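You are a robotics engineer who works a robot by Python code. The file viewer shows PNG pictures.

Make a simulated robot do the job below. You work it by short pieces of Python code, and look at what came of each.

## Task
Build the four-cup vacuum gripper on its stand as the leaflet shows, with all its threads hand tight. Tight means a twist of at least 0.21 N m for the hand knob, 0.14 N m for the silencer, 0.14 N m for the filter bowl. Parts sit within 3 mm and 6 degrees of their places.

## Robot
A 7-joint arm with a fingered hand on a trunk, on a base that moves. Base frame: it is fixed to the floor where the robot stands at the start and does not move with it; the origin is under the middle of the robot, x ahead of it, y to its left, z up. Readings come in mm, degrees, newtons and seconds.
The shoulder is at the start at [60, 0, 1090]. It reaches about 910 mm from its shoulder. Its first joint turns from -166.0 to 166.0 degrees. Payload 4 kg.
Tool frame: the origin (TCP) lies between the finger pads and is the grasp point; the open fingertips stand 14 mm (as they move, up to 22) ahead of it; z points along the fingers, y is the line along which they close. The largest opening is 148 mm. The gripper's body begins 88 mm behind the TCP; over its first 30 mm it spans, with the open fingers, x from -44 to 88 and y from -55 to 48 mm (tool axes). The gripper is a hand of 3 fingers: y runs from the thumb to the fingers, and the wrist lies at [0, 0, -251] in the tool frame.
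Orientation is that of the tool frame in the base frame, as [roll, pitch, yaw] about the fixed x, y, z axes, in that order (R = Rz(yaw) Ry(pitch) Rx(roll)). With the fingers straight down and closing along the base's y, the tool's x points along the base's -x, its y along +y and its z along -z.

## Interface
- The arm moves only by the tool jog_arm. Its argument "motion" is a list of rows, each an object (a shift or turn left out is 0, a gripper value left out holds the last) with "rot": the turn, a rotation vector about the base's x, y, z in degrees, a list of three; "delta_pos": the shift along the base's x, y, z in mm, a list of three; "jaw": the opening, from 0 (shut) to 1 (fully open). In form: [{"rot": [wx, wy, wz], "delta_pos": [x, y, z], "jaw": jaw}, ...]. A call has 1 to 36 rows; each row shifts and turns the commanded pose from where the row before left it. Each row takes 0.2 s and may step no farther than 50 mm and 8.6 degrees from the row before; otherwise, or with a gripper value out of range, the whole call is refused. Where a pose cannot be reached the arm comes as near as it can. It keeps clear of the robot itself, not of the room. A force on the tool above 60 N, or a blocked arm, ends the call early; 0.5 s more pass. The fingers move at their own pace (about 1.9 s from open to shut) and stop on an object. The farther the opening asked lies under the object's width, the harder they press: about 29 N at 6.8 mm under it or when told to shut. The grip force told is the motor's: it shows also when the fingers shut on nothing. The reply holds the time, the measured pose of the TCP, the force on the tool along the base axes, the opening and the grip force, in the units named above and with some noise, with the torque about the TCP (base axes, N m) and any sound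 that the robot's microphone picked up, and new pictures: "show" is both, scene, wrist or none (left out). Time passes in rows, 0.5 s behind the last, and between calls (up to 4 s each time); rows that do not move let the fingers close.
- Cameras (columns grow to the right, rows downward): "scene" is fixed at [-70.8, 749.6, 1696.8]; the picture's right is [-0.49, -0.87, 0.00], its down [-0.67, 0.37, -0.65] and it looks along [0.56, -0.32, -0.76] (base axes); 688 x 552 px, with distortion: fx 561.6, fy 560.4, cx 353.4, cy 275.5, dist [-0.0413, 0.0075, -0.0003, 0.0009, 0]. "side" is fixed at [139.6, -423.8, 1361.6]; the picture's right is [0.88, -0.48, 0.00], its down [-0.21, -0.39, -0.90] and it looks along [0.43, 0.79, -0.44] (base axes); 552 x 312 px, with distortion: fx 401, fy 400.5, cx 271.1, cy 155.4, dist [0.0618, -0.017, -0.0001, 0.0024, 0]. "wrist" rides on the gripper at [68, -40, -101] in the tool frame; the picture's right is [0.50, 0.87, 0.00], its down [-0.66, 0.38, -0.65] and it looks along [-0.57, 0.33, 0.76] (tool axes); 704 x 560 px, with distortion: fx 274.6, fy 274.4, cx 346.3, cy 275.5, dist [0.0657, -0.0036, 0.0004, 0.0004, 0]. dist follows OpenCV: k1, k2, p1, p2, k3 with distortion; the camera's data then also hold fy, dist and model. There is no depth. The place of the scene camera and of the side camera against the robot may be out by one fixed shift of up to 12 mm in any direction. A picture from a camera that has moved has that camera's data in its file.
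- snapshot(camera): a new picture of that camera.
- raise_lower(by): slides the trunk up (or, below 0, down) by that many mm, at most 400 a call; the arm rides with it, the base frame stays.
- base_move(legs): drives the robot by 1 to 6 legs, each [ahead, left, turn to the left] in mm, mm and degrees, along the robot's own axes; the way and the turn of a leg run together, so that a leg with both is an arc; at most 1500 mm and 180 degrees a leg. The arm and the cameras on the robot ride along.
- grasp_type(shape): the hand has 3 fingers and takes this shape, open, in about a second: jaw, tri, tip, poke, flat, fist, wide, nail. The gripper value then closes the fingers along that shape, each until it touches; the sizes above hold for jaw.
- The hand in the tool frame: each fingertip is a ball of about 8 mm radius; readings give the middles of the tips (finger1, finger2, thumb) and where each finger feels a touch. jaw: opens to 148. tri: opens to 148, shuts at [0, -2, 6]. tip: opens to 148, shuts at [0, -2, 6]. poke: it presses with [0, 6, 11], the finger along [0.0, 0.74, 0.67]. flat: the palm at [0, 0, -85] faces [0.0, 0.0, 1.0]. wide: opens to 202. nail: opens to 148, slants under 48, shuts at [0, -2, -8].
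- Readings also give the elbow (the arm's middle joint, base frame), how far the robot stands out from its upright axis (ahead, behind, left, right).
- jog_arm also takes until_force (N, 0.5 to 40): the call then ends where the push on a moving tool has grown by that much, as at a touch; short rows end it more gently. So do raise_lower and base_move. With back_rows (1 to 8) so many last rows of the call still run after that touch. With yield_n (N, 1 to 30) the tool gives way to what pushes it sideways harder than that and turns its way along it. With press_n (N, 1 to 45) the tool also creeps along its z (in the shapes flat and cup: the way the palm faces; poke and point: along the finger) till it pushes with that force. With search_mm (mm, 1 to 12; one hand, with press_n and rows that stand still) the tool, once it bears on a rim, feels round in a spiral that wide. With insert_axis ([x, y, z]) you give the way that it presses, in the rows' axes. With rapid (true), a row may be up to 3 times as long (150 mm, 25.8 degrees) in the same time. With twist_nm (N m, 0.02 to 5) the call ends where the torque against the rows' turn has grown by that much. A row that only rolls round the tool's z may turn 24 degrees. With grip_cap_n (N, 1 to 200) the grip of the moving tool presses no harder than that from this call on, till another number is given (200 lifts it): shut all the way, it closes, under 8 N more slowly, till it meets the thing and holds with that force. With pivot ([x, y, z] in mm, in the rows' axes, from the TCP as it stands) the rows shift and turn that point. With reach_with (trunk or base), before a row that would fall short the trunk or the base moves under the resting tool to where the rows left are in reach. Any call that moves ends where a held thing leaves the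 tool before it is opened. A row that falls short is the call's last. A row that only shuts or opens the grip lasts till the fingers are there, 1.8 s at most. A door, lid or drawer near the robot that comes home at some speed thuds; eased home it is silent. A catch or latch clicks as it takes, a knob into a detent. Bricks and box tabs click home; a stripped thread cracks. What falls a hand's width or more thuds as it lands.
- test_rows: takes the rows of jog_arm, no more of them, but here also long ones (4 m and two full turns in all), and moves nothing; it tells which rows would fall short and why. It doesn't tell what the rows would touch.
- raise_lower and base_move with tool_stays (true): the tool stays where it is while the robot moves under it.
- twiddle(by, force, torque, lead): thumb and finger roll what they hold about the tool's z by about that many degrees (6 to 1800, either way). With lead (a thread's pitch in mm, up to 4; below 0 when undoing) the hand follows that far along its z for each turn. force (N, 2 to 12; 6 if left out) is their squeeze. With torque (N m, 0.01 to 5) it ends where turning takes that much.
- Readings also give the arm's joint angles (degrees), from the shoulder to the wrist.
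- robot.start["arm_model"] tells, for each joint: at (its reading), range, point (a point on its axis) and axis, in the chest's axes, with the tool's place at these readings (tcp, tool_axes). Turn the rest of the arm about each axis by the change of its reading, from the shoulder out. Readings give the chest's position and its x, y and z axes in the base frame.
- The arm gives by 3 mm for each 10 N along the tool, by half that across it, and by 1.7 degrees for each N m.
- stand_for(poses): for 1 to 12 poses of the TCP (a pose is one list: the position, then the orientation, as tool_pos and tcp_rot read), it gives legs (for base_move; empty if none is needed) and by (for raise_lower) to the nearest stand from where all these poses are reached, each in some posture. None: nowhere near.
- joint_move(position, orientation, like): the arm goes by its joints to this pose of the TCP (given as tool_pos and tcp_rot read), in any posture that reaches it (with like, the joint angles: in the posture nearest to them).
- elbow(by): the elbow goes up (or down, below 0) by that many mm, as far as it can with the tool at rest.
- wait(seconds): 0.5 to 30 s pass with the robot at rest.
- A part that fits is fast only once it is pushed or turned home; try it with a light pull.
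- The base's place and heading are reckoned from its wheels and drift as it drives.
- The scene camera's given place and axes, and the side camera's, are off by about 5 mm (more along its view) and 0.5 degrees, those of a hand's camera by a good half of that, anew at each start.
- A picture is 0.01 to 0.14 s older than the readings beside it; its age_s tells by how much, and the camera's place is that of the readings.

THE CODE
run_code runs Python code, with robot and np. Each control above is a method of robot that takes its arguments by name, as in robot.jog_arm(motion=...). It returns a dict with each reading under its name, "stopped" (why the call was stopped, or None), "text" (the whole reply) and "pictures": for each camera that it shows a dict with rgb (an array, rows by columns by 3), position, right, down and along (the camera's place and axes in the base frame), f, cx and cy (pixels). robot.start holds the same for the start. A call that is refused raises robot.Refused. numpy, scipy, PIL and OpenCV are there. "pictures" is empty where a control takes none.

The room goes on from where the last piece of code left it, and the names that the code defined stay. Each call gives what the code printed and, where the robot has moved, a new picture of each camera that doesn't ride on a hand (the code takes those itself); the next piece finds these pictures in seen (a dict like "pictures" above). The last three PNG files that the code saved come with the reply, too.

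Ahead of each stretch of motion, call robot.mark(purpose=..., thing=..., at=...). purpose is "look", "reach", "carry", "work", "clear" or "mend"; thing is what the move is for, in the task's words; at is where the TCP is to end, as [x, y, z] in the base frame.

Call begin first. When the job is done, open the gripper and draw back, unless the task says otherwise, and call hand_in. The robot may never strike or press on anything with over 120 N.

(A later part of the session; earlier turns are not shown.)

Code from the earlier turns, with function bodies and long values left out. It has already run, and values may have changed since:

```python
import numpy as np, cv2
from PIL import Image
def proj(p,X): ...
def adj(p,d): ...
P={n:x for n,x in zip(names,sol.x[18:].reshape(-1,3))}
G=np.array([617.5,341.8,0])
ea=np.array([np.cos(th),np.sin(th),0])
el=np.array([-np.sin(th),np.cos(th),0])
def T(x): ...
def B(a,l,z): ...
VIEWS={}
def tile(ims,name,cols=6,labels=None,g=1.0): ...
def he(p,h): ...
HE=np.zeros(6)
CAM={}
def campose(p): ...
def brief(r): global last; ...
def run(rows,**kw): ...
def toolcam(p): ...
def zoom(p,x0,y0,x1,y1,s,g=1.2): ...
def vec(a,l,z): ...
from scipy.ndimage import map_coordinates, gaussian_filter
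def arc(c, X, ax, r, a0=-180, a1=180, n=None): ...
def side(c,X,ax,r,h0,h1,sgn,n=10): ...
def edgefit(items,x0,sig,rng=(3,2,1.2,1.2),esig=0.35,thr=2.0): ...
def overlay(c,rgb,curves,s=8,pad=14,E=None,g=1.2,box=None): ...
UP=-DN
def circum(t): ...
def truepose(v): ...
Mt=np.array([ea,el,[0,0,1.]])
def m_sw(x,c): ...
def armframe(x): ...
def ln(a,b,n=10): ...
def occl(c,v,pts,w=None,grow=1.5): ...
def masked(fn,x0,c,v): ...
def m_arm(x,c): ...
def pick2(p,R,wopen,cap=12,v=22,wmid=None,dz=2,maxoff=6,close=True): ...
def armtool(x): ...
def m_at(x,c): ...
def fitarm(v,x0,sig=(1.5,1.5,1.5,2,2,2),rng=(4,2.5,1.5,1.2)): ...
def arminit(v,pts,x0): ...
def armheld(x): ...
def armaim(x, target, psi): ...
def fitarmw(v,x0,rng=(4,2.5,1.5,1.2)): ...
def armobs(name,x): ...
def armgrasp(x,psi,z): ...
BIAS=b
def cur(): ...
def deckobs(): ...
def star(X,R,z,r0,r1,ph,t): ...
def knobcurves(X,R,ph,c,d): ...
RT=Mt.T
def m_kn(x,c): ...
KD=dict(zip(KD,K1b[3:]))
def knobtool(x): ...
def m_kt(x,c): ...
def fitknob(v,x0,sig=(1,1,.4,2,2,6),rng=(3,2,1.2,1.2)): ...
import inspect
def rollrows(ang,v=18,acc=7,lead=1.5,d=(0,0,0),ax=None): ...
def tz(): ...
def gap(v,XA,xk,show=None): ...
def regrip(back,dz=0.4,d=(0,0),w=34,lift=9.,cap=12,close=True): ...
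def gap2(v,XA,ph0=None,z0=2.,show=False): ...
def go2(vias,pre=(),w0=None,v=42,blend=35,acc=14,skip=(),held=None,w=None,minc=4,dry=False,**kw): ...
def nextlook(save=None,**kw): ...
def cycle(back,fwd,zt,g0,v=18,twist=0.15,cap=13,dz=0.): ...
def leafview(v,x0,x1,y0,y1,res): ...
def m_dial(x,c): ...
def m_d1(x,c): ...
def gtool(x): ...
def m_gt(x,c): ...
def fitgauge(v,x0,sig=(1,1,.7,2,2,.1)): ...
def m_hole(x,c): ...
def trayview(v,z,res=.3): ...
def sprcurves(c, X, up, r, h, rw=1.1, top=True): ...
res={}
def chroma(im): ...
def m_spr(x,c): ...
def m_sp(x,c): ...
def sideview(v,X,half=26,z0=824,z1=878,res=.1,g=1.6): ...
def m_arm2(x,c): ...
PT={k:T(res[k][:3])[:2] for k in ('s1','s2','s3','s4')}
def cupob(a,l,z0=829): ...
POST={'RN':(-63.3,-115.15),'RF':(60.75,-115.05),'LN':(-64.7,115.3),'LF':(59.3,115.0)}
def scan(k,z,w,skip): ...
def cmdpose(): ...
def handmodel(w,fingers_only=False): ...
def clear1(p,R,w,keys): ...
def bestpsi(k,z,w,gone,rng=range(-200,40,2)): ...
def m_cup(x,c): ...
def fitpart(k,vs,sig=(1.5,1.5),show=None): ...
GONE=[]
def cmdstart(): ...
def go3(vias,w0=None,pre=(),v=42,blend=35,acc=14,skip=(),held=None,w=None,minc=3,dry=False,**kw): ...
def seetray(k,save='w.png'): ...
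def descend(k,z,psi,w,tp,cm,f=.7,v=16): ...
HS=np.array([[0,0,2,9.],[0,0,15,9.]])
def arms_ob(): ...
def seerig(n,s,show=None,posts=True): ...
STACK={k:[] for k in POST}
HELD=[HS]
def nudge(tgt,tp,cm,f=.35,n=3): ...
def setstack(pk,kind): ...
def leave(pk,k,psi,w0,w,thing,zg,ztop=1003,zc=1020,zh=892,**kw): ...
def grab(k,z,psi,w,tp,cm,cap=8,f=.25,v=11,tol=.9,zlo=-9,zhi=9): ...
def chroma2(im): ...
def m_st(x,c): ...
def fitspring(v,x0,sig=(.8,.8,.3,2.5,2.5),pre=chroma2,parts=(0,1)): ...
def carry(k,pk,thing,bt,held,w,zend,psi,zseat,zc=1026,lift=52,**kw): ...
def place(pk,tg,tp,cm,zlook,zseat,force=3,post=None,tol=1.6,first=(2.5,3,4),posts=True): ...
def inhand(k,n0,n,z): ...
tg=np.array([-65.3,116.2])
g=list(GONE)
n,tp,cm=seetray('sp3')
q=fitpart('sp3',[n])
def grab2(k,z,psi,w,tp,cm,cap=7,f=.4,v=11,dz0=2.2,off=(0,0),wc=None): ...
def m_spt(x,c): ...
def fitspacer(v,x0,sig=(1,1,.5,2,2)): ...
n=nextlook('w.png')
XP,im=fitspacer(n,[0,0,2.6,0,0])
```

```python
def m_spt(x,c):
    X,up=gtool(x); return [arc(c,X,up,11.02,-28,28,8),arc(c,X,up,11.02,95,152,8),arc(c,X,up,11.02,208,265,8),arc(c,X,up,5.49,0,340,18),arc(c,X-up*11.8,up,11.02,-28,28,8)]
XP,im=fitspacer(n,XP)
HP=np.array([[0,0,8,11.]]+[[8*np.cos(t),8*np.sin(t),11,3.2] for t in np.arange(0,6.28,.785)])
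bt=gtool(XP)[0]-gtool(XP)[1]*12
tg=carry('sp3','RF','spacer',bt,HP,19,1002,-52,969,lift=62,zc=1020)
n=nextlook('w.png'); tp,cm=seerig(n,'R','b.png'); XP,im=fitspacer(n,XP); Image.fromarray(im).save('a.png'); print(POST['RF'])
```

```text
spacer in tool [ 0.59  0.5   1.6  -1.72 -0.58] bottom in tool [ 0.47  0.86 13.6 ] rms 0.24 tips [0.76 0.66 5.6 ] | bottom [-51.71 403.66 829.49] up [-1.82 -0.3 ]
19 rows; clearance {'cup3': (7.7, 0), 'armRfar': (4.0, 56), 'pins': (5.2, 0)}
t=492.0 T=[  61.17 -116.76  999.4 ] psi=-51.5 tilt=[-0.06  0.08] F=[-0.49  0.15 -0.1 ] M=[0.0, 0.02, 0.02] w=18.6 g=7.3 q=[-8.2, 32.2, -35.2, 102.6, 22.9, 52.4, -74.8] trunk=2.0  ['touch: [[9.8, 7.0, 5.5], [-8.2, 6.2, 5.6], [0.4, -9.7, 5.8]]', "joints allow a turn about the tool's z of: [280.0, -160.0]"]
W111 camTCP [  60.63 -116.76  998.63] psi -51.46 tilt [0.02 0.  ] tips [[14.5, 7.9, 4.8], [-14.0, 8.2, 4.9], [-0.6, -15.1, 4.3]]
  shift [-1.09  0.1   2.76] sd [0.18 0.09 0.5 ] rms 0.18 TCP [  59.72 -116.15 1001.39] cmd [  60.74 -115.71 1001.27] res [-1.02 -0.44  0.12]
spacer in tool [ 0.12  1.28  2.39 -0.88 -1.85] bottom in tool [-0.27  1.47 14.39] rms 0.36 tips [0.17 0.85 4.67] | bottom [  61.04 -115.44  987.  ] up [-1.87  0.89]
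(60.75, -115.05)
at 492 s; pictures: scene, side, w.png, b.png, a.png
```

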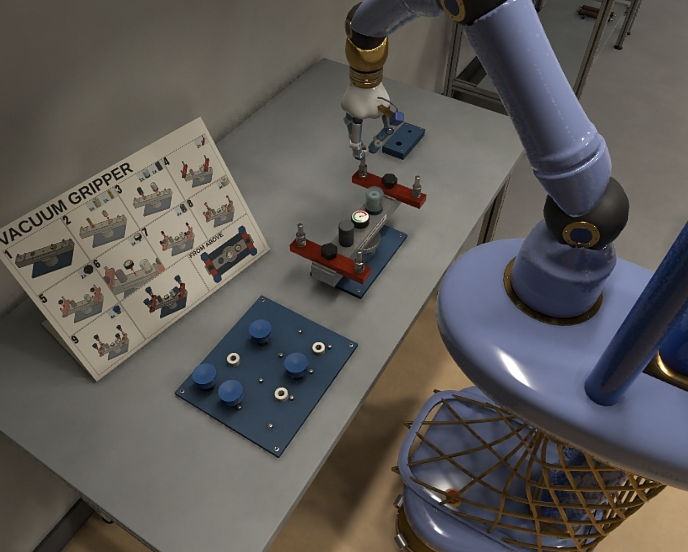

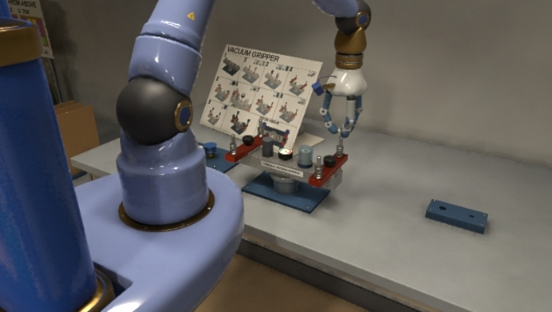

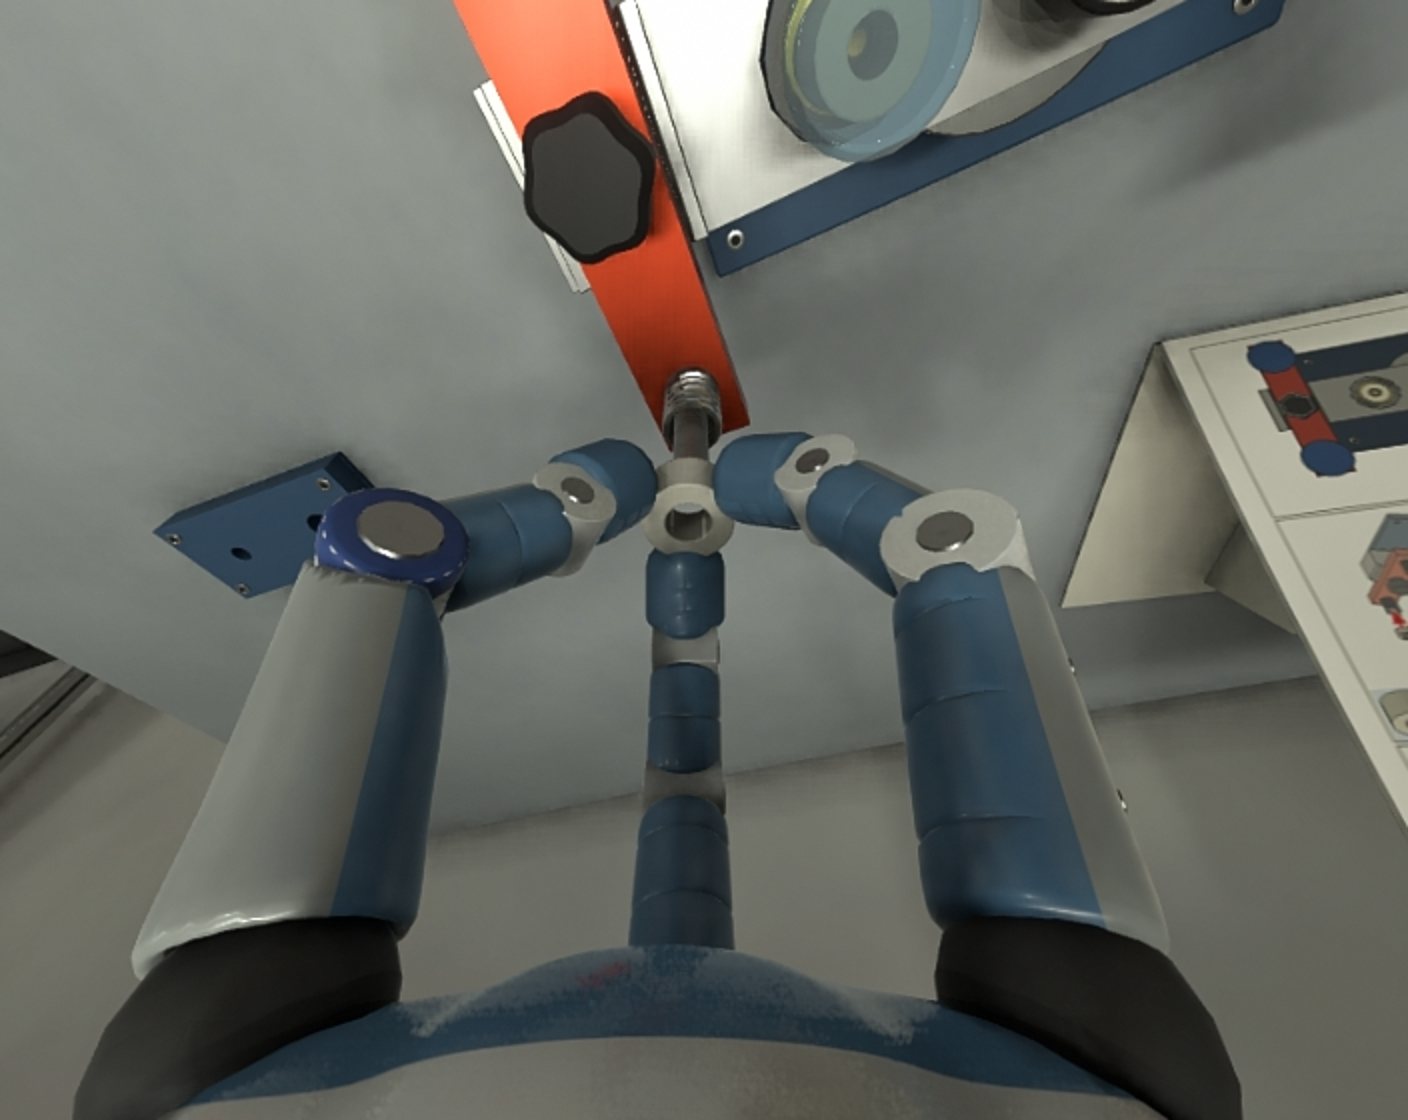

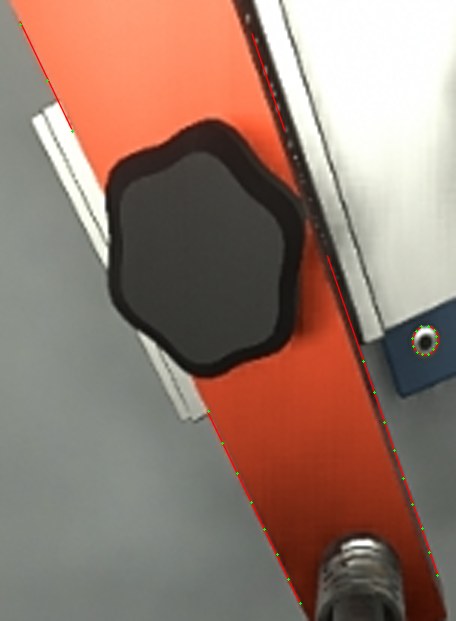

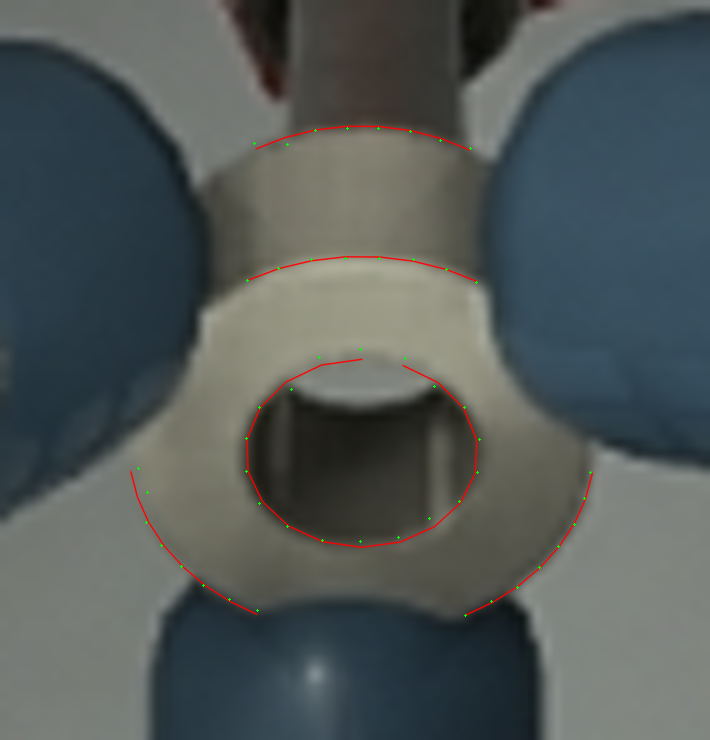

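```python
def m_kw(x,c): return [star(x[:3],RT,0,KD['r0']-KD['ins'],KD['r1'],x[3],np.radians(np.linspace(0,355,48)))]
def m_kw2(x,c): return [star(x[:3],RT,-(KD['zt']-KD['zh']),KD['r0'],KD['r1'],x[3],np.radians(np.linspace(0,355,48)))]
KW={}; ims=[]
for s,(a,l),ph,vs in (('R',(-1.5,-115.1),42.3+164.5,['W87','W88','W89']),('L',(-2.2,114.9),41-170.2,['W99','W100','W101'])):
    x=edgefit([(CAM[v],VIEWS[v]['rgb']*2,m_kw) for v in vs],np.r_[B(a,l,949.5),ph%60],[1,1,1,5],rng=(2.5,1.5,1.2),thr=1.); KW[s]=x; print(s,T(x[:3]),x[3],edgefit.rms,edgefit.sd)
    ims+=[overlay(CAM[v],VIEWS[v]['rgb']*1.5,m_kw(x,CAM[v]),4,pad=12,g=1.) for v in vs]
tile(ims,'a.png',3)
```

```text
R [  -1.67 -115.68  946.63] 27.597038458830305 0.3137415925308995 [0.04 0.04 0.25 0.29]
L [ -1.07 115.31 947.67] 52.408233802775015 0.3443136777188736 [0.02 0.03 0.16 0.22]
at 492 s; pictures: a.png
```

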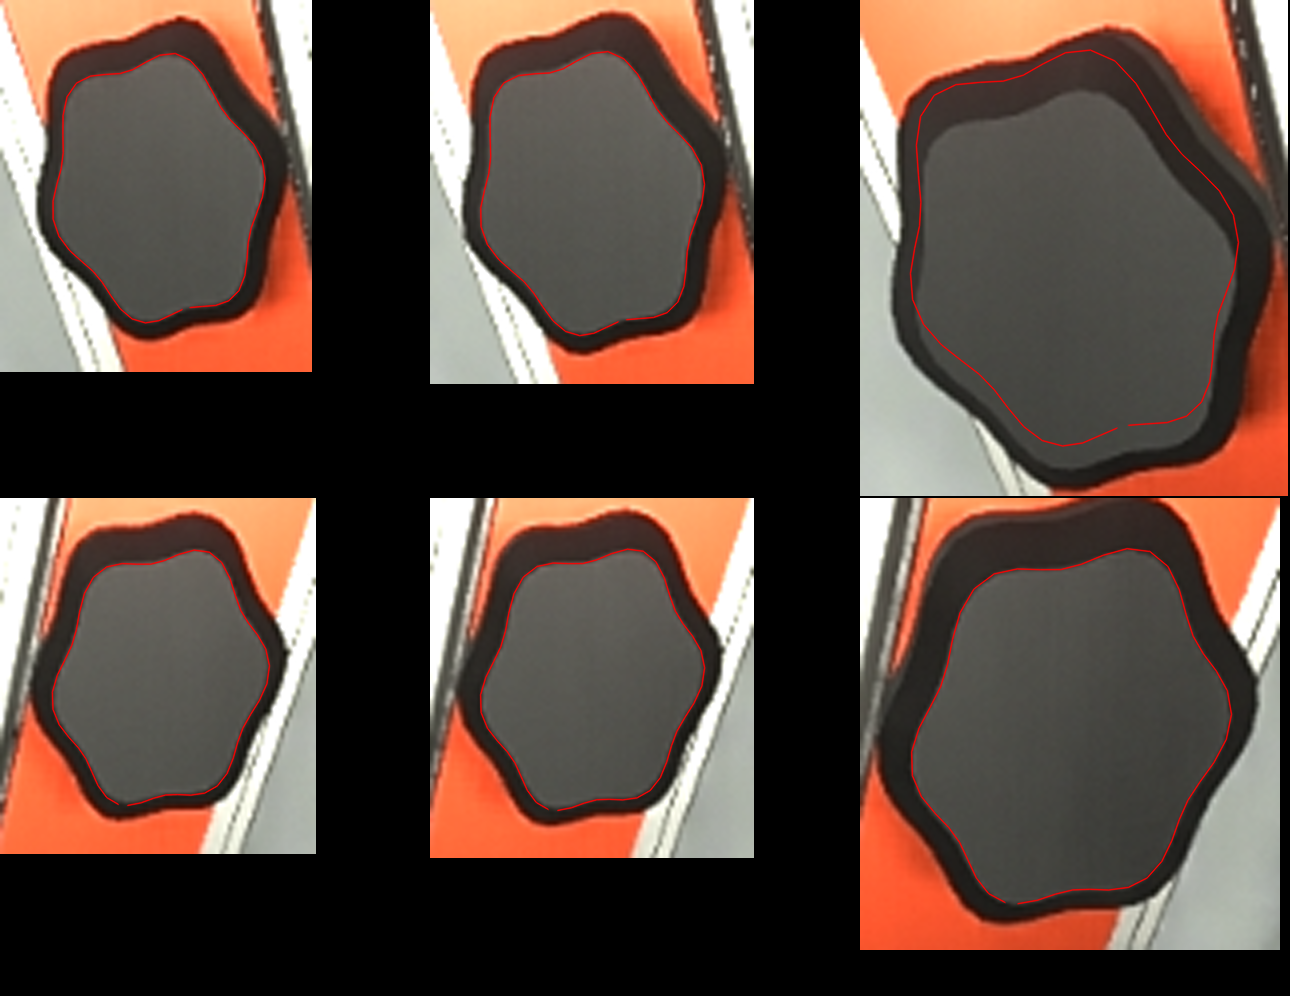

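```python
def m_kw(x,c): return [star(x[:3],RT,0,x[4],KD['r1'],x[3],np.radians(np.linspace(0,355,48)))]
for s,vs in (('R',['W87','W88']),('L',['W99','W100'])):
    x=edgefit([(CAM[v],VIEWS[v]['rgb']*2,m_kw) for v in vs],np.r_[KW[s][:2],949.5,KW[s][3],12.4],[1,1,.02,5,.5],rng=(2.5,1.5,1.2),thr=1.); KW[s]=x; print(s,T(x[:3]),x[3:],edgefit.rms)
src=inspect.getsource(seerig)
src=src.replace("    f=lambda x,c:[b-x[:3] for b in base]","""    q=m_kw(KW[s],c0)[0]
    if np.linalg.norm((KW[s][:3]-C)[:2])<70:
        idx=np.where(~occl(c0,n,q))[0]; base+=[q[g] for g in np.split(idx,np.where(np.diff(idx)>1)[0]+1) if len(g)>=3]
    f=lambda x,c:[b-x[:3] for b in base]""")
src=src.replace("[0,0,0],[1,1,.8],rng=(4,2.5,1.5,1.2))","[0,0,z0],[1,1,.5],rng=(5,3,1.5,1.2),thr=1.5)").replace("    x=edgefit([(c0","    z0=.5*(VIEWS[n]['tool_pos'][2]-.2-campose(VIEWS[n])[0][2])\n    x=edgefit([(c0")
exec(src)
for v in ('W88','W89','W111'): tp,cm=seerig(v,'R','b.png')
XP,im=fitspacer('W111',[.4,.9,1.9,-1,-1],sig=(.5,.5,.3,1,1))
```

```text
R [  -1.92 -115.32  949.5 ] [27.5 12.3] 0.32274423483978637
L [ -1.36 115.08 949.5 ] [52.35 12.32] 0.26557266497812343
  shift [-0.3  -1.11 -0.65] sd [0.04 0.03 0.15] rms 0.40 TCP [  61.52 -115.55 1004.2 ] cmd [  60.74 -115.71 1001.27] res [0.79 0.16 2.93]
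  shift [-1.33  0.44 -0.46] sd [0.11 0.03 0.12] rms 0.32 TCP [  60.31 -115.67  950.13] cmd [  60.74 -115.71 1001.27] res [ -0.43   0.04 -51.13]
  shift [-1.06 -0.02  1.42] sd [0.05 0.05 0.29] rms 0.35 TCP [  59.69 -116.27 1000.05] cmd [  60.74 -115.71 1001.27] res [-1.05 -0.56 -1.22]
spacer in tool [ 0.25  1.21  2.2  -0.78 -1.68] bottom in tool [-0.11  1.37 14.19] rms 0.37 tips [0.17 0.85 4.67] | bottom [  60.83 -115.5   985.85] up [-1.68  0.82]
at 492 s; pictures: scene, side, b.png
```

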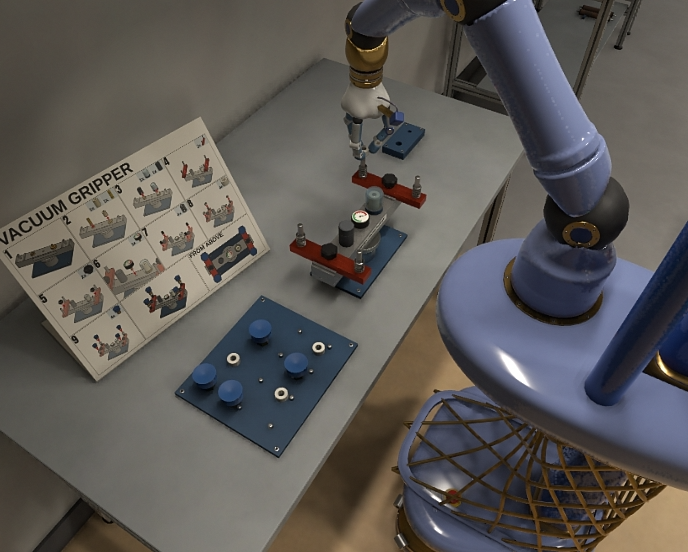

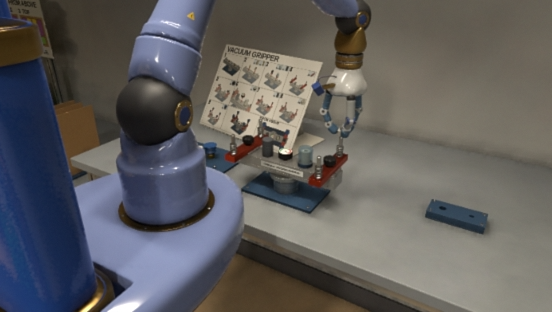

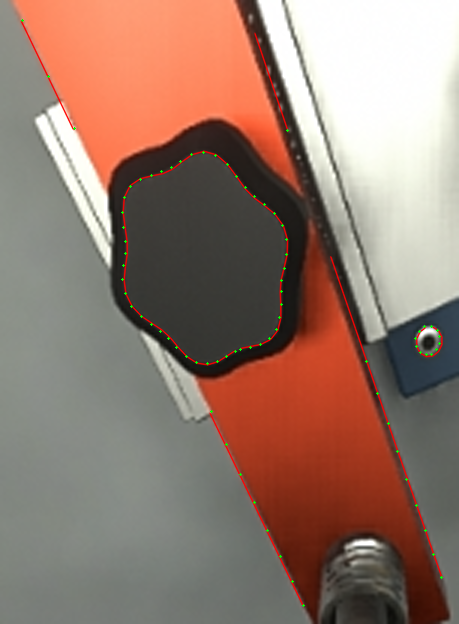

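```python
def m_post(x,c): 
    X=np.r_[x[:2],x[2]]; return [side(c,X,UP,5.0,-20,-3,1,7),side(c,X,UP,5.0,-20,-3,-1,7),arc(c,X-UP*.9,UP,4.95,100,260,12)]
ims=[]; HELD[0]=HS; ST0={k:list(v) for k,v in STACK.items()}
for pk,v in (('RF','W89'),('RN','W95'),('LF','W101'),('LN','W107')):
    seerig(v,pk[0]); x=edgefit([(CAM[v],VIEWS[v]['rgb']*1.5,m_post)],np.r_[B(*POST[pk],978.6)],[1,1,.1],rng=(3,2,1.2),thr=1.); print(pk,POST[pk],T(x),edgefit.rms)
    ims.append(overlay(CAM[v],VIEWS[v]['rgb'],m_post(x,CAM[v]),8,pad=8,E=edgefit.M[0],g=1.3))
tile(ims,'a.png',4); HELD[0]=HP
```

```text
shift [-1.57  0.45 -0.31] sd [0.06 0.03 0.08] rms 0.38 TCP [  60.1  -115.54  950.28] cmd [  60.74 -115.71 1001.27] res [ -0.63   0.17 -50.99]
RF (60.75, -115.05) [  60.69 -114.88  978.62] 0.2872561312945605
  shift [-0.98 -0.37 -0.83] sd [0.08 0.07 0.1 ] rms 0.47 TCP [ -64.28 -114.55  951.23] cmd [  60.74 -115.71 1001.27] res [-125.02    1.16  -50.04]
RN (-63.3, -115.15) [ -63.16 -114.89  978.61] 0.21485655241911814
  shift [0.19 0.1  0.2 ] sd [0.03 0.03 0.11] rms 0.47 TCP [ 58.49 114.73 952.96] cmd [  60.74 -115.71 1001.27] res [ -2.24 230.44 -48.3 ]
LF (59.3, 115.0) [ 59.32 114.94 978.63] 0.16721142780559475
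  shift [-1.31 -0.53 -0.99] sd [0.08 0.06 0.14] rms 0.41 TCP [-66.47 117.23 951.05] cmd [  60.74 -115.71 1001.27] res [-127.2   232.95  -50.22]
LN (-64.7, 115.3) [-64.   115.63 978.63] 0.34517279654039784
at 492 s; pictures: scene, side, a.png
```

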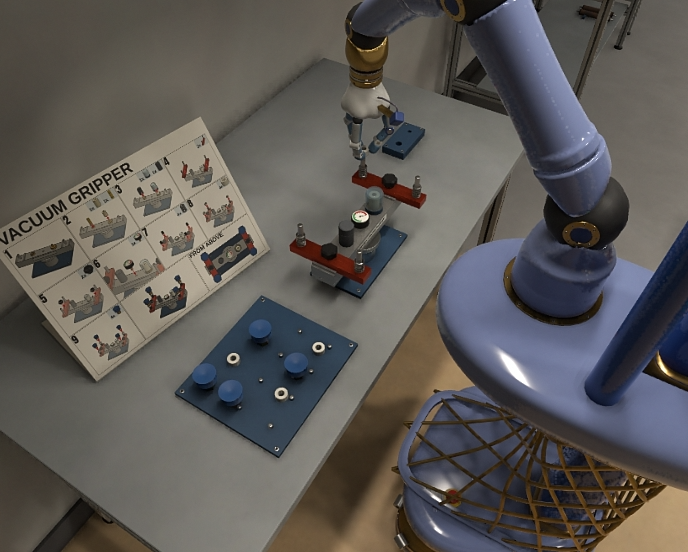

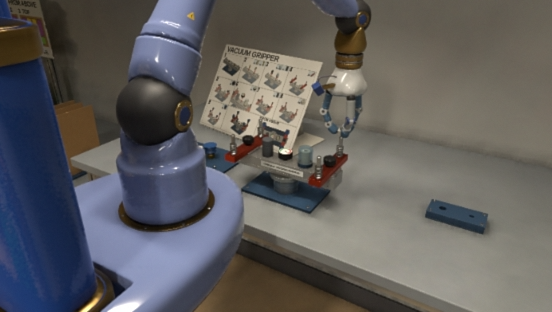

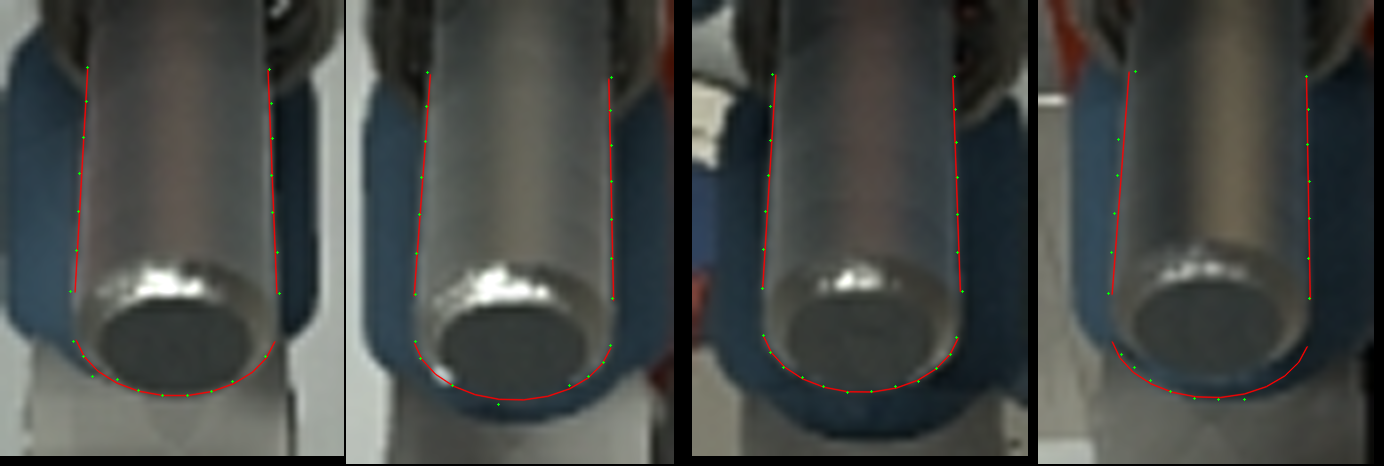

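```python
POST.update({'RF':(60.7,-114.95),'RN':(-63.25,-115.0),'LF':(59.3,115.0),'LN':(-64.95,115.6)})
def place2(pk,n,tp,cm,fit,h,zseat,above=3.2,force=2.5,f=.5,tol=.55,first=(1.5,1.5,2,3),tail=(3,2,1.5,1.5),over=2.0):
    """fit(n) -> the part's lower end (base frame)."""
    b=T(fit(n)); tgt=T(tp)+np.r_[np.array(POST[pk])-b[:2],978.6+above-b[2]]
    r=nudge(tgt,tp,cm,f=f,n=3 if b[2]-978.6-above>5 else 2)
    for it in range(3):
        if r['stopped']: raise RuntimeError('stopped')
        n=nextlook(); tp,cm=seerig(n,pk[0]); b=T(fit(n)); d=np.array(POST[pk])-b[:2]; print('  left',d,'gap %.1f'%(b[2]-978.6))
        Image.fromarray(zoom(VIEWS[n],290,190,400,310,7,1.3)).save('c.png')
        if np.hypot(*d)>3: raise RuntimeError('off')
        if np.hypot(*d)<1.1: break
        r=run([{'delta_pos':vec(d[0]*.85,d[1]*.85,0)}])
    L=b[2]-zseat+over; st=list(first); rem=L-sum(st)-sum(tail)
    if rem>0: m=int(np.ceil(rem/4.5)); st+=[rem/m]*m
    st+=list(tail); rows=[{'delta_pos':vec(0,0,-s)} for s in st]
    if np.hypot(*d)>tol: rows=[{'delta_pos':vec(d[0]*.85,d[1]*.85,-.4)}]+rows
    else: rows[0]['delta_pos']=vec(d[0]*.8,d[1]*.8,-st[0])
    r=run(rows,until_force=force)
    n=nextlook('w.png'); tp,cm=seerig(n,pk[0]); b=T(fit(n)); print('  lower end',b,'seat',zseat); return n
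def fit_sp(n):
    global XP
    XP,im=fitspacer(n,XP,sig=(.5,.5,.3,1,1)); tp,R=truepose(n); X,up=gtool(XP); return tp+R@(X-up*12)
tp,cm=seerig('W111','R')
n=place2('RF','W111',tp,cm,fit_sp,12,954.6)
```

```text
shift [-1.06 -0.02  1.42] sd [0.05 0.05 0.29] rms 0.35 TCP [  59.69 -116.27 1000.05] cmd [  60.74 -115.71 1001.27] res [-1.05 -0.56 -1.22]
spacer in tool [ 0.21  1.23  2.29 -0.62 -1.76] bottom in tool [-0.16  1.36 14.28] rms 0.36 tips [0.17 0.85 4.67] | bottom [  60.86 -115.54  985.77] up [-1.61  0.99]
t=492.6 T=[  60.83 -115.31  996.6 ] psi=-51.5 tilt=[0. 0.] F=[1.22 0.36 0.1 ] M=[-0.01, 0.02, -0.01] w=18.6 g=6.7 q=[-8.2, 32.4, -35.0, 103.1, 23.1, 51.7, -74.8] trunk=2.0  ['touch: [[9.8, 6.0, 5.0], [-8.2, 6.1, 5.2], [0.4, -9.9, 4.9]]', "joints allow a turn about the tool's z of: [280.0, -160.0]"]
W112 camTCP [  60.54 -115.91  996.5 ] psi -51.48 tilt [0.16 0.01] tips [[14.5, 7.9, 4.8], [-14.0, 8.2, 4.9], [-0.6, -15.1, 4.3]]
  shift [  1.61  -1.17 -12.68] sd [0.07 0.06 0.34] rms 0.34 TCP [  61.38 -117.71  983.82] cmd [  60.15 -115.39  996.67] res [  1.24  -2.32 -12.84]
spacer in tool [ 0.09  1.32  2.45 -0.62 -2.  ] bottom in tool [-0.33  1.45 14.45] rms 0.35 tips [0.17 0.85 4.67] | bottom [  62.77 -117.07  969.38] up [-1.89  1.17]
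  left [-2.07  2.12] gap -9.2
t=493.2 T=[  58.34 -112.35  998.1 ] psi=-51.5 tilt=[ 0.14 -0.02] F=[ 0.31 -0.06 -0.6 ] M=[0.0, -0.02, 0.02] w=18.6 g=6.5 q=[-8.7, 32.0, -35.0, 103.6, 22.9, 51.5, -74.5] trunk=2.0  ['touch: [[10.1, 5.9, 4.5], [-7.7, 6.1, 5.3], [0.8, -9.9, 5.7]]', "joints allow a turn about the tool's z of: [280.0, -160.0]"]
W113 camTCP [  58.93 -113.38  996.67] psi -51.43 tilt [ 0.2  -0.03] tips [[14.5, 7.9, 4.8], [-14.0, 8.2, 4.9], [-0.6, -15.1, 4.3]]
  shift [ 0.42  1.09 -0.57] sd [0.07 0.07 0.24] rms 0.42 TCP [  59.81 -112.63  996.1 ] cmd [  58.35 -113.65  996.67] res [ 1.47  1.02 -0.57]
spacer in tool [ 0.06  1.34  2.51 -0.67 -1.77] bottom in tool [-0.31  1.48 14.5 ] rms 0.26 tips [0.17 0.85 4.67] | bottom [  61.22 -111.96  981.6 ] up [-1.82  0.99]
  left [-0.52 -2.99] gap 3.0
Traceback (most recent call last):
  File "code172", line 24, in <module>
    n=place2('RF','W111',tp,cm,fit_sp,12,954.6)
  File "code172", line 10, in place2
    if np.hypot(*d)>3: raise RuntimeError('off')
                       ^^^^^^^^^^^^^^^^^^^^^^^^^
RuntimeError: off
at 493 s; pictures: scene, side, c.png
```

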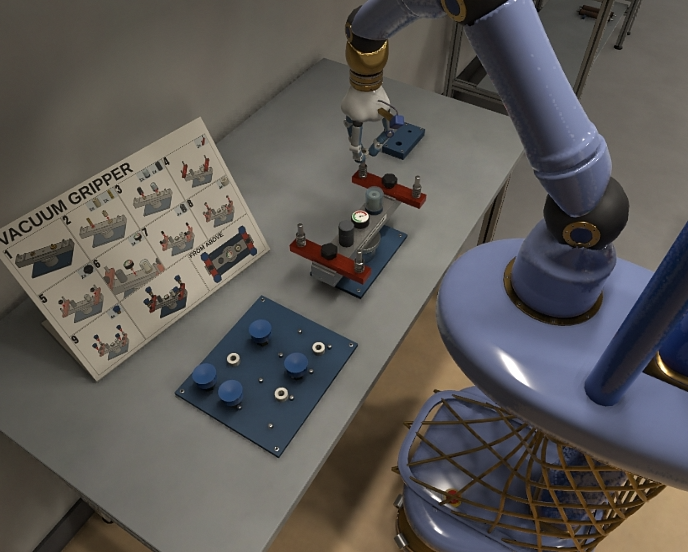

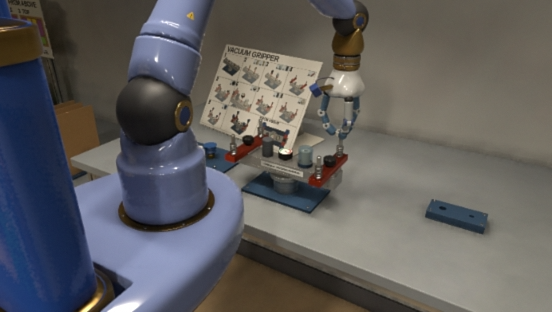

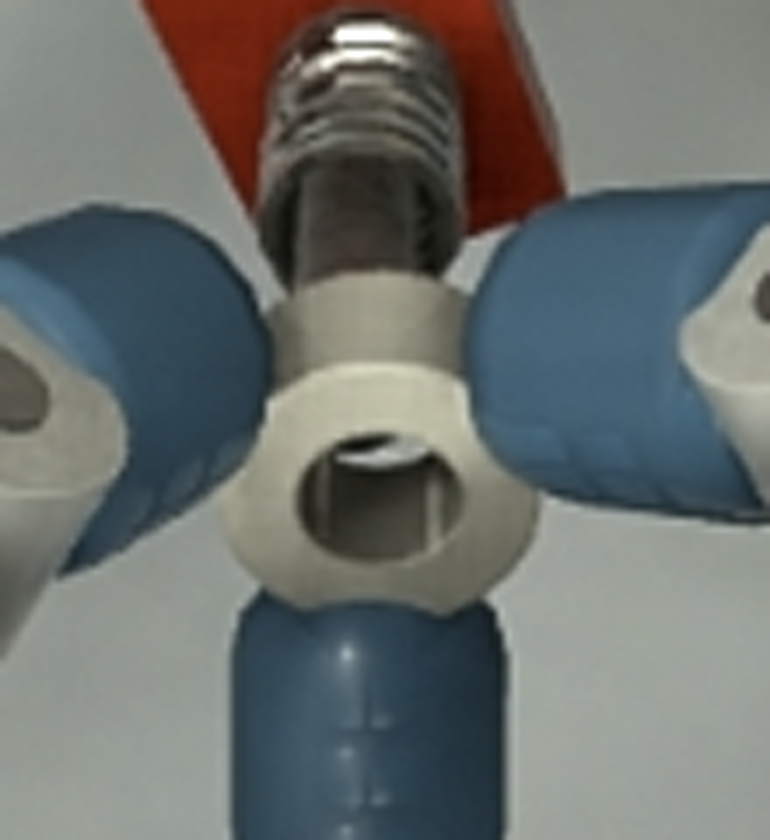

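```python
def rigcurves(n,s,c0):
    xa=res[s]; o,Ra=armframe(xa); C=c0['position']; base=[]
    cv_=[q for q in m_arm2(xa,c0) if q[:,2].max()<930]
    for pk,(a,l) in POST.items():
        if pk[0]==s:
            z0=max([930]+[z1 for _,z1,_ in STACK[pk]])+4
            if z0<972: X=B(a,l,0); cv_+=[side(c0,X,UP,5.0,z0,976,sg,7) for sg in (1,-1)]
    for k in ('ps1','ps2','ps3','ps4','ts1','ts3'): cv_.append(arc(c0,P[k]-UP*.5,UP,3.7,0,330,12))
    def hid(pts):
        m=np.zeros(len(pts),bool)
        def cylhide(a,l,zs,r_):
            nonlocal m
            X=B(a,l,0)
            for z in zs:
                t=(z-C[2])/(pts[:,2]-C[2]); Y=C+(pts-C)*t[:,None]; m|=(t<.995)&(np.linalg.norm(Y[:,:2]-X[:2],axis=1)<r_)
        cylhide(-1.5,-115,(936,943,950),17.5); cylhide(-2,115,(936,943,950),17.5); cylhide(-2,-52.4,(915,930,945,960),20); cylhide(-1.6,54.6,(915,930,945,958),16)
        for k,(a,l) in POST.items():
            for (z0,z1,r_) in STACK[k]: cylhide(a,l,np.linspace(z0,z1,max(2,int((z1-z0)/3))),r_+1.5)
        low=pts[:,2]<900
        for z,ha,l0_,l1_,ac in ((912,26,-142,142,-2),(880,26,-142,142,-2),(928,82,-132,-98,-1),(913,82,-132,-98,-1),(928,82,98,132,-2.5),(913,82,98,132,-2.5)):
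            t=(z-C[2])/(pts[:,2]-C[2]); Y=((C+(pts-C)*t[:,None])-G)@Mt.T; m|=low&(np.abs(Y[:,0]-ac)<ha)&(Y[:,1]>l0_)&(Y[:,1]<l1_)
        tp,R=truepose(n); H=tp+HELD[0][:,:3]@R.T-C if HELD[0] is not None else np.zeros((0,3))
        if len(H):
            d=pts-C; d/=np.linalg.norm(d,axis=1)[:,None]; t=d@H.T; m|=(np.sqrt(np.maximum((H**2).sum(1)[None]-t*t,0))<HELD[0][:,3][None]+1).any(1)
        return m
    def add(q,ok):
        idx=np.where(ok)[0]; base.extend(q[g] for g in np.split(idx,np.where(np.diff(idx)>1)[0]+1) if len(g)>=3)
    for q in cv_:
        if ((q-C)@c0['along']/np.linalg.norm(q-C,axis=1)).max()<.4: continue
        add(q,~occl(c0,n,q)&~hid(q))
    if np.linalg.norm((KW[s][:3]-C)[:2])<45:
        q=m_kw(KW[s],c0)[0]; add(q,~occl(c0,n,q)); q=m_kw2(KW[s],c0)[0]; add(q,~occl(c0,n,q))
    return base
def edgescore(c0,base,im,x):
    U=[proj(c0,b-x) for b in base]; Tn=np.vstack([np.gradient(u,axis=0) for u in U]); U=np.vstack(U); Tn/=np.linalg.norm(Tn,axis=1)[:,None]+1e-9; N=np.c_[-Tn[:,1],Tn[:,0]]*.7
    v=lambda Q:np.stack([map_coordinates(im[...,ch],[Q[:,1],Q[:,0]],order=1,mode='nearest') for ch in range(3)],-1)
    return np.sqrt(np.linalg.norm(v(U+N)-v(U-N),axis=1)).mean()
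def seerig(n,s,show=None,posts=True,live=True):
    c0=he(VIEWS[n],HE); CAM[n]=c0; base=rigcurves(n,s,c0); p=VIEWS[n]
    im=gaussian_filter(np.sqrt(np.maximum(np.asarray(p['rgb'],np.float32),0))*16,(.6,.6,0))
    tpc,R=campose(p); x0=.45*(p['tool_pos']-np.r_[BIAS[:2],0]-R@BIAS[2:]-tpc)+np.array(vec(-.5,-.2,0))
    g=np.arange(-2.4,2.41,.6); cand=[x0+np.array([i,j,k]) for i in g for j in g for k in (-.9,0,.9)]
    sc=[edgescore(c0,base,im,x) for x in cand]; xb=cand[int(np.argmax(sc))]
    f=lambda x,c:[b-xb-x[:3] for b in base]
    y=edgefit([(c0,p['rgb'],f)],[0,0,0],[.7,.7,.35],rng=(1.3,1.1,1.),thr=1.5); x=xb+y
    CAM[n]=adj(c0,np.r_[x,0,0,0]); tp=truepose(n)[0]; cm=cmdpose() if live else tp
    print('  ',n,'off prior',x-x0,'sd',edgefit.sd,'rms %.2f'%edgefit.rms,'TCP',T(tp),'cmd',T(cm),'res',T(tp)-T(cm))
    if show: Image.fromarray(overlay(c0,p['rgb'],f(y,c0),3,pad=6,E=edgefit.M[0],g=1.)).save(show)
    if np.abs(x-x0).max()>3.2: raise RuntimeError('fix unsure')
    return tp,cm
for v in ('W111','W112','W113'): tp,cm=seerig(v,'R','b.png'); print(T(fit_sp(v)))
```

```text
W111 off prior [-0.51  0.36  0.06] sd [0.04 0.03 0.2 ] rms 0.35 TCP [  59.76 -116.4   998.9 ] cmd [  58.35 -113.65  996.67] res [ 1.41 -2.75  2.23]
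spacer in tool [ 0.08  1.32  2.48 -0.6  -1.91] bottom in tool [-0.32  1.44 14.48] rms 0.36 tips [0.17 0.85 4.67] | bottom [  61.09 -115.75  984.42] up [-1.68  1.12]
[  61.09 -115.75  984.42]
   W112 off prior [-0.98  0.15 -1.28] sd [0.04 0.03 0.19] rms 0.37 TCP [  59.03 -115.24  995.13] cmd [  58.35 -113.65  996.67] res [ 0.68 -1.6  -1.53]
spacer in tool [ 0.04  1.35  2.55 -0.7  -2.05] bottom in tool [-0.39  1.5  14.54] rms 0.34 tips [0.17 0.85 4.67] | bottom [  60.49 -114.62  980.6 ] up [-1.99  1.16]
[  60.49 -114.62  980.6 ]
   W113 off prior [-0.94  0.35 -0.93] sd [0.03 0.03 0.16] rms 0.36 TCP [  57.16 -112.37  996.25] cmd [  58.35 -113.65  996.67] res [-1.19  1.28 -0.42]
spacer in tool [ 0.02  1.36  2.56 -0.68 -1.85] bottom in tool [-0.36  1.51 14.55] rms 0.27 tips [0.17 0.85 4.67] | bottom [  58.61 -111.72  981.7 ] up [-1.89  1.05]
[  58.61 -111.72  981.7 ]
at 493 s; pictures: scene, side, b.png
```

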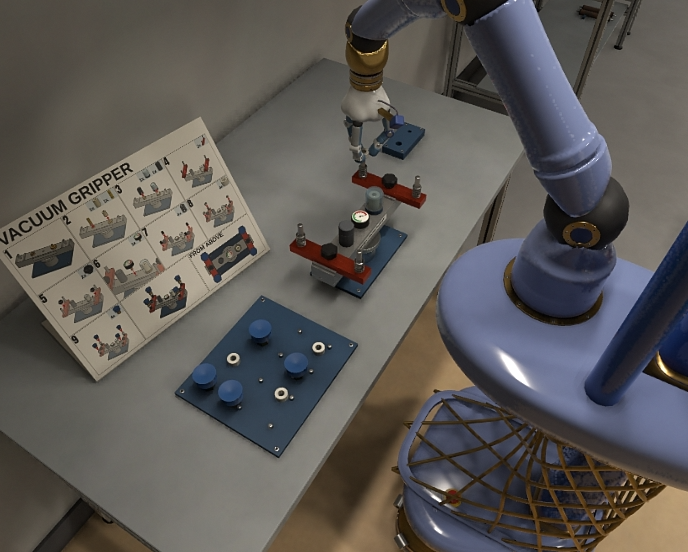

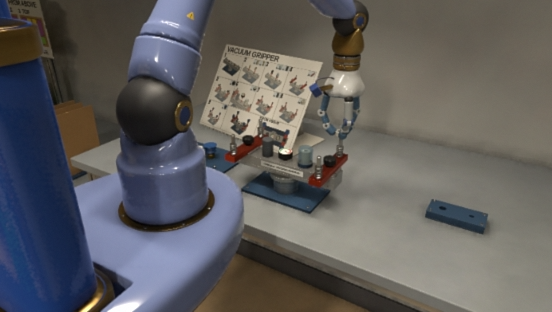

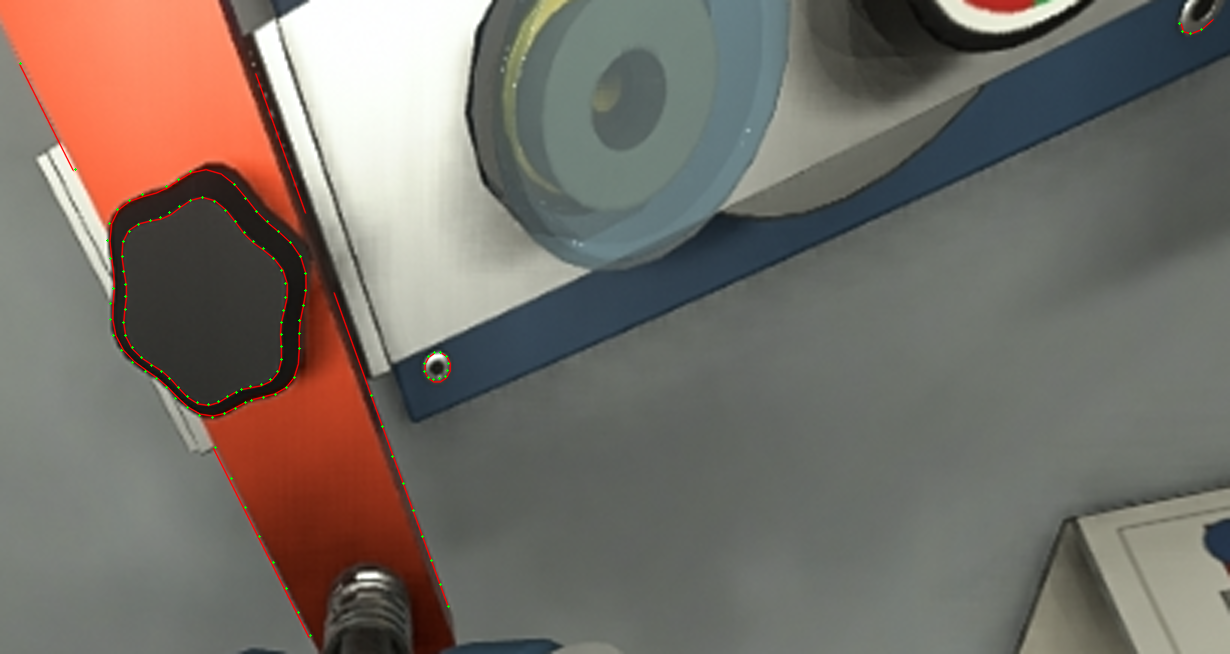

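```python
def m_kw2(x,c): return [star(x[:3],RT,-4.2,15.3,KD['r1'],x[3],np.radians(np.linspace(0,355,48)))]
XP0=np.array([0.45,0.8,2.05,-1,-1])
def fit_sp(n):
    global XP
    XP,im=fitspacer(n,XP0,sig=(.5,.5,.2,1,1)); tp,R=truepose(n); X,up=gtool(XP); return tp+R@(X-up*12)
def insert(pk,fit,zseat,force=2.5,tol=.55,first=(1.5,1.5,2,3),tail=(3,2,1.5,1.5),over=2.0):
    for it in range(3):
        if last['stopped']: raise RuntimeError('stopped')
        n=nextlook(); tp,cm=seerig(n,pk[0]); b=T(fit(n)); d=np.array(POST[pk])-b[:2]; print('  left',d,'gap %.1f'%(b[2]-978.6))
        Image.fromarray(zoom(VIEWS[n],290,190,400,310,7,1.3)).save('c.png')
        if np.hypot(*d)>3.2 or not .5<b[2]-978.6<7: raise RuntimeError('off')
        if np.hypot(*d)<1.2: break
        run([{'delta_pos':vec(d[0]*.8,d[1]*.8,0)}])
    else: raise RuntimeError('not lined up')
    L=b[2]-zseat+over; st=list(first); rem=L-sum(st)-sum(tail)
    if rem>0: m=int(np.ceil(rem/4.5)); st+=[rem/m]*m
    st+=list(tail); rows=[{'delta_pos':vec(0,0,-s)} for s in st]
    if np.hypot(*d)>tol: rows=[{'delta_pos':vec(d[0]*.8,d[1]*.8,-.4)}]+rows
    else: rows[0]['delta_pos']=vec(d[0]*.8,d[1]*.8,-st[0])
    r=run(rows,until_force=force)
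    n=nextlook('w.png'); tp,cm=seerig(n,pk[0]); b=T(fit(n)); print('  lower end',b,'seat',zseat); return n
r=run([{'delta_pos':vec(1.3,-1.7,0)},{'delta_pos':vec(0.7,-0.8,0)}])
n=insert('RF',fit_sp,954.6)
```

```text
t=493.8 T=[  60.4  -114.85  996.2 ] psi=-51.3 tilt=[ 0.14 -0.02] F=[-0.63 -0.11  0.2 ] M=[0.0, -0.03, -0.01] w=18.7 g=6.8 q=[-8.3, 32.2, -35.0, 103.1, 22.9, 51.9, -74.6] trunk=2.0  ['touch: [[8.9, 5.9, 4.9], [-8.2, 6.2, 5.3], [0.0, -9.7, 5.7]]', "joints allow a turn about the tool's z of: [280.0, -160.0]"]
W114 camTCP [  59.66 -115.95  996.47] psi -51.39 tilt [ 0.13 -0.02] tips [[13.9, 9.3, 5.4], [-14.0, 8.2, 4.9], [-0.6, -15.1, 4.3]]
   W114 off prior [-0.77  0.99  1.29] sd [0.05 0.04 0.21] rms 0.38 TCP [  58.94 -114.42  997.51] cmd [  60.36 -116.44  996.86] res [-1.41  2.02  0.64]
spacer in tool [ 0.16  1.2   2.11 -1.09 -1.65] bottom in tool [-0.19  1.43 14.1 ] rms 0.31 tips [0.26 0.9  4.87] | bottom [  60.21 -113.68  983.41] up [-2.01  0.63]
  left [ 0.49 -1.27] gap 4.8
t=494.2 T=[  60.82 -116.56  997.1 ] psi=-51.3 tilt=[0.08 0.06] F=[ 0.54 -1.09 -0.3 ] M=[0.02, -0.02, -0.01] w=18.6 g=7.0 q=[-8.1, 32.2, -34.9, 103.0, 22.9, 51.9, -74.8] trunk=2.0  ['touch: [[9.1, 5.0, 5.2], [-9.1, 6.0, 5.0], [1.3, -9.4, 5.8]]', "joints allow a turn about the tool's z of: [280.0, -160.0]"]
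W115 camTCP [  59.65 -117.04  997.28] psi -51.50 tilt [0.14 0.02] tips [[13.9, 9.3, 5.4], [-14.0, 8.2, 4.9], [-0.6, -15.1, 4.3]]
   W115 off prior [-1.25  0.62  0.49] sd [0.05 0.04 0.21] rms 0.38 TCP [  58.53 -115.89  997.55] cmd [  60.74 -117.42  996.87] res [-2.21  1.53  0.69]
spacer in tool [ 0.1   1.24  2.08 -1.23 -1.3 ] bottom in tool [-0.18  1.5  14.08] rms 0.29 tips [0.26 0.9  4.87] | bottom [  59.85 -115.09  983.48] up [-1.91  0.23]
  left [0.85 0.14] gap 4.9
t=497.5 T=[  61.18 -116.53  968.2 ] psi=-51.3 tilt=[0.08 0.06] F=[-0.3  -0.75  1.  ] M=[-0.03, -0.01, 0.01] w=18.6 g=7.1 q=[-7.6, 35.7, -34.5, 104.0, 26.3, 48.4, -77.3] trunk=2.0 stopped in row 13: the force on the tool changed by as much as was asked; the commanded pose now lies on the row's line, as far along as the tool got ['touch: [[9.7, 5.7, 4.2], [-8.4, 6.2, 5.0], [0.3, -9.8, 5.1]]', "joints allow a turn about the tool's z of: [280.0, -160.0]", "stopped in row 13: the force on the tool changed by as much as was asked; the commanded pose now lies on the row's line, as far along as the tool got"]
W116 camTCP [  60.31 -117.39  969.26] psi -51.50 tilt [0.07 0.07] tips [[13.9, 9.3, 5.4], [-14.0, 8.2, 4.9], [-0.6, -15.1, 4.3]]
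   W116 off prior [-0.77  0.68 -0.01] sd [0.04 0.04 0.14] rms 0.46 TCP [  59.51 -116.25  968.63] cmd [  61.29 -117.26  968.13] res [-1.78  1.01  0.5 ]
spacer in tool [ 0.06  1.4   2.12 -0.67 -1.04] bottom in tool [-0.16  1.54 14.12] rms 0.31 tips [0.26 0.9  4.87] | bottom [  60.82 -115.4   954.52] up [-1.24  0.33]
  lower end [  60.82 -115.4   954.52] seat 954.6
at 497 s; pictures: scene, side, c.png, w.png
```

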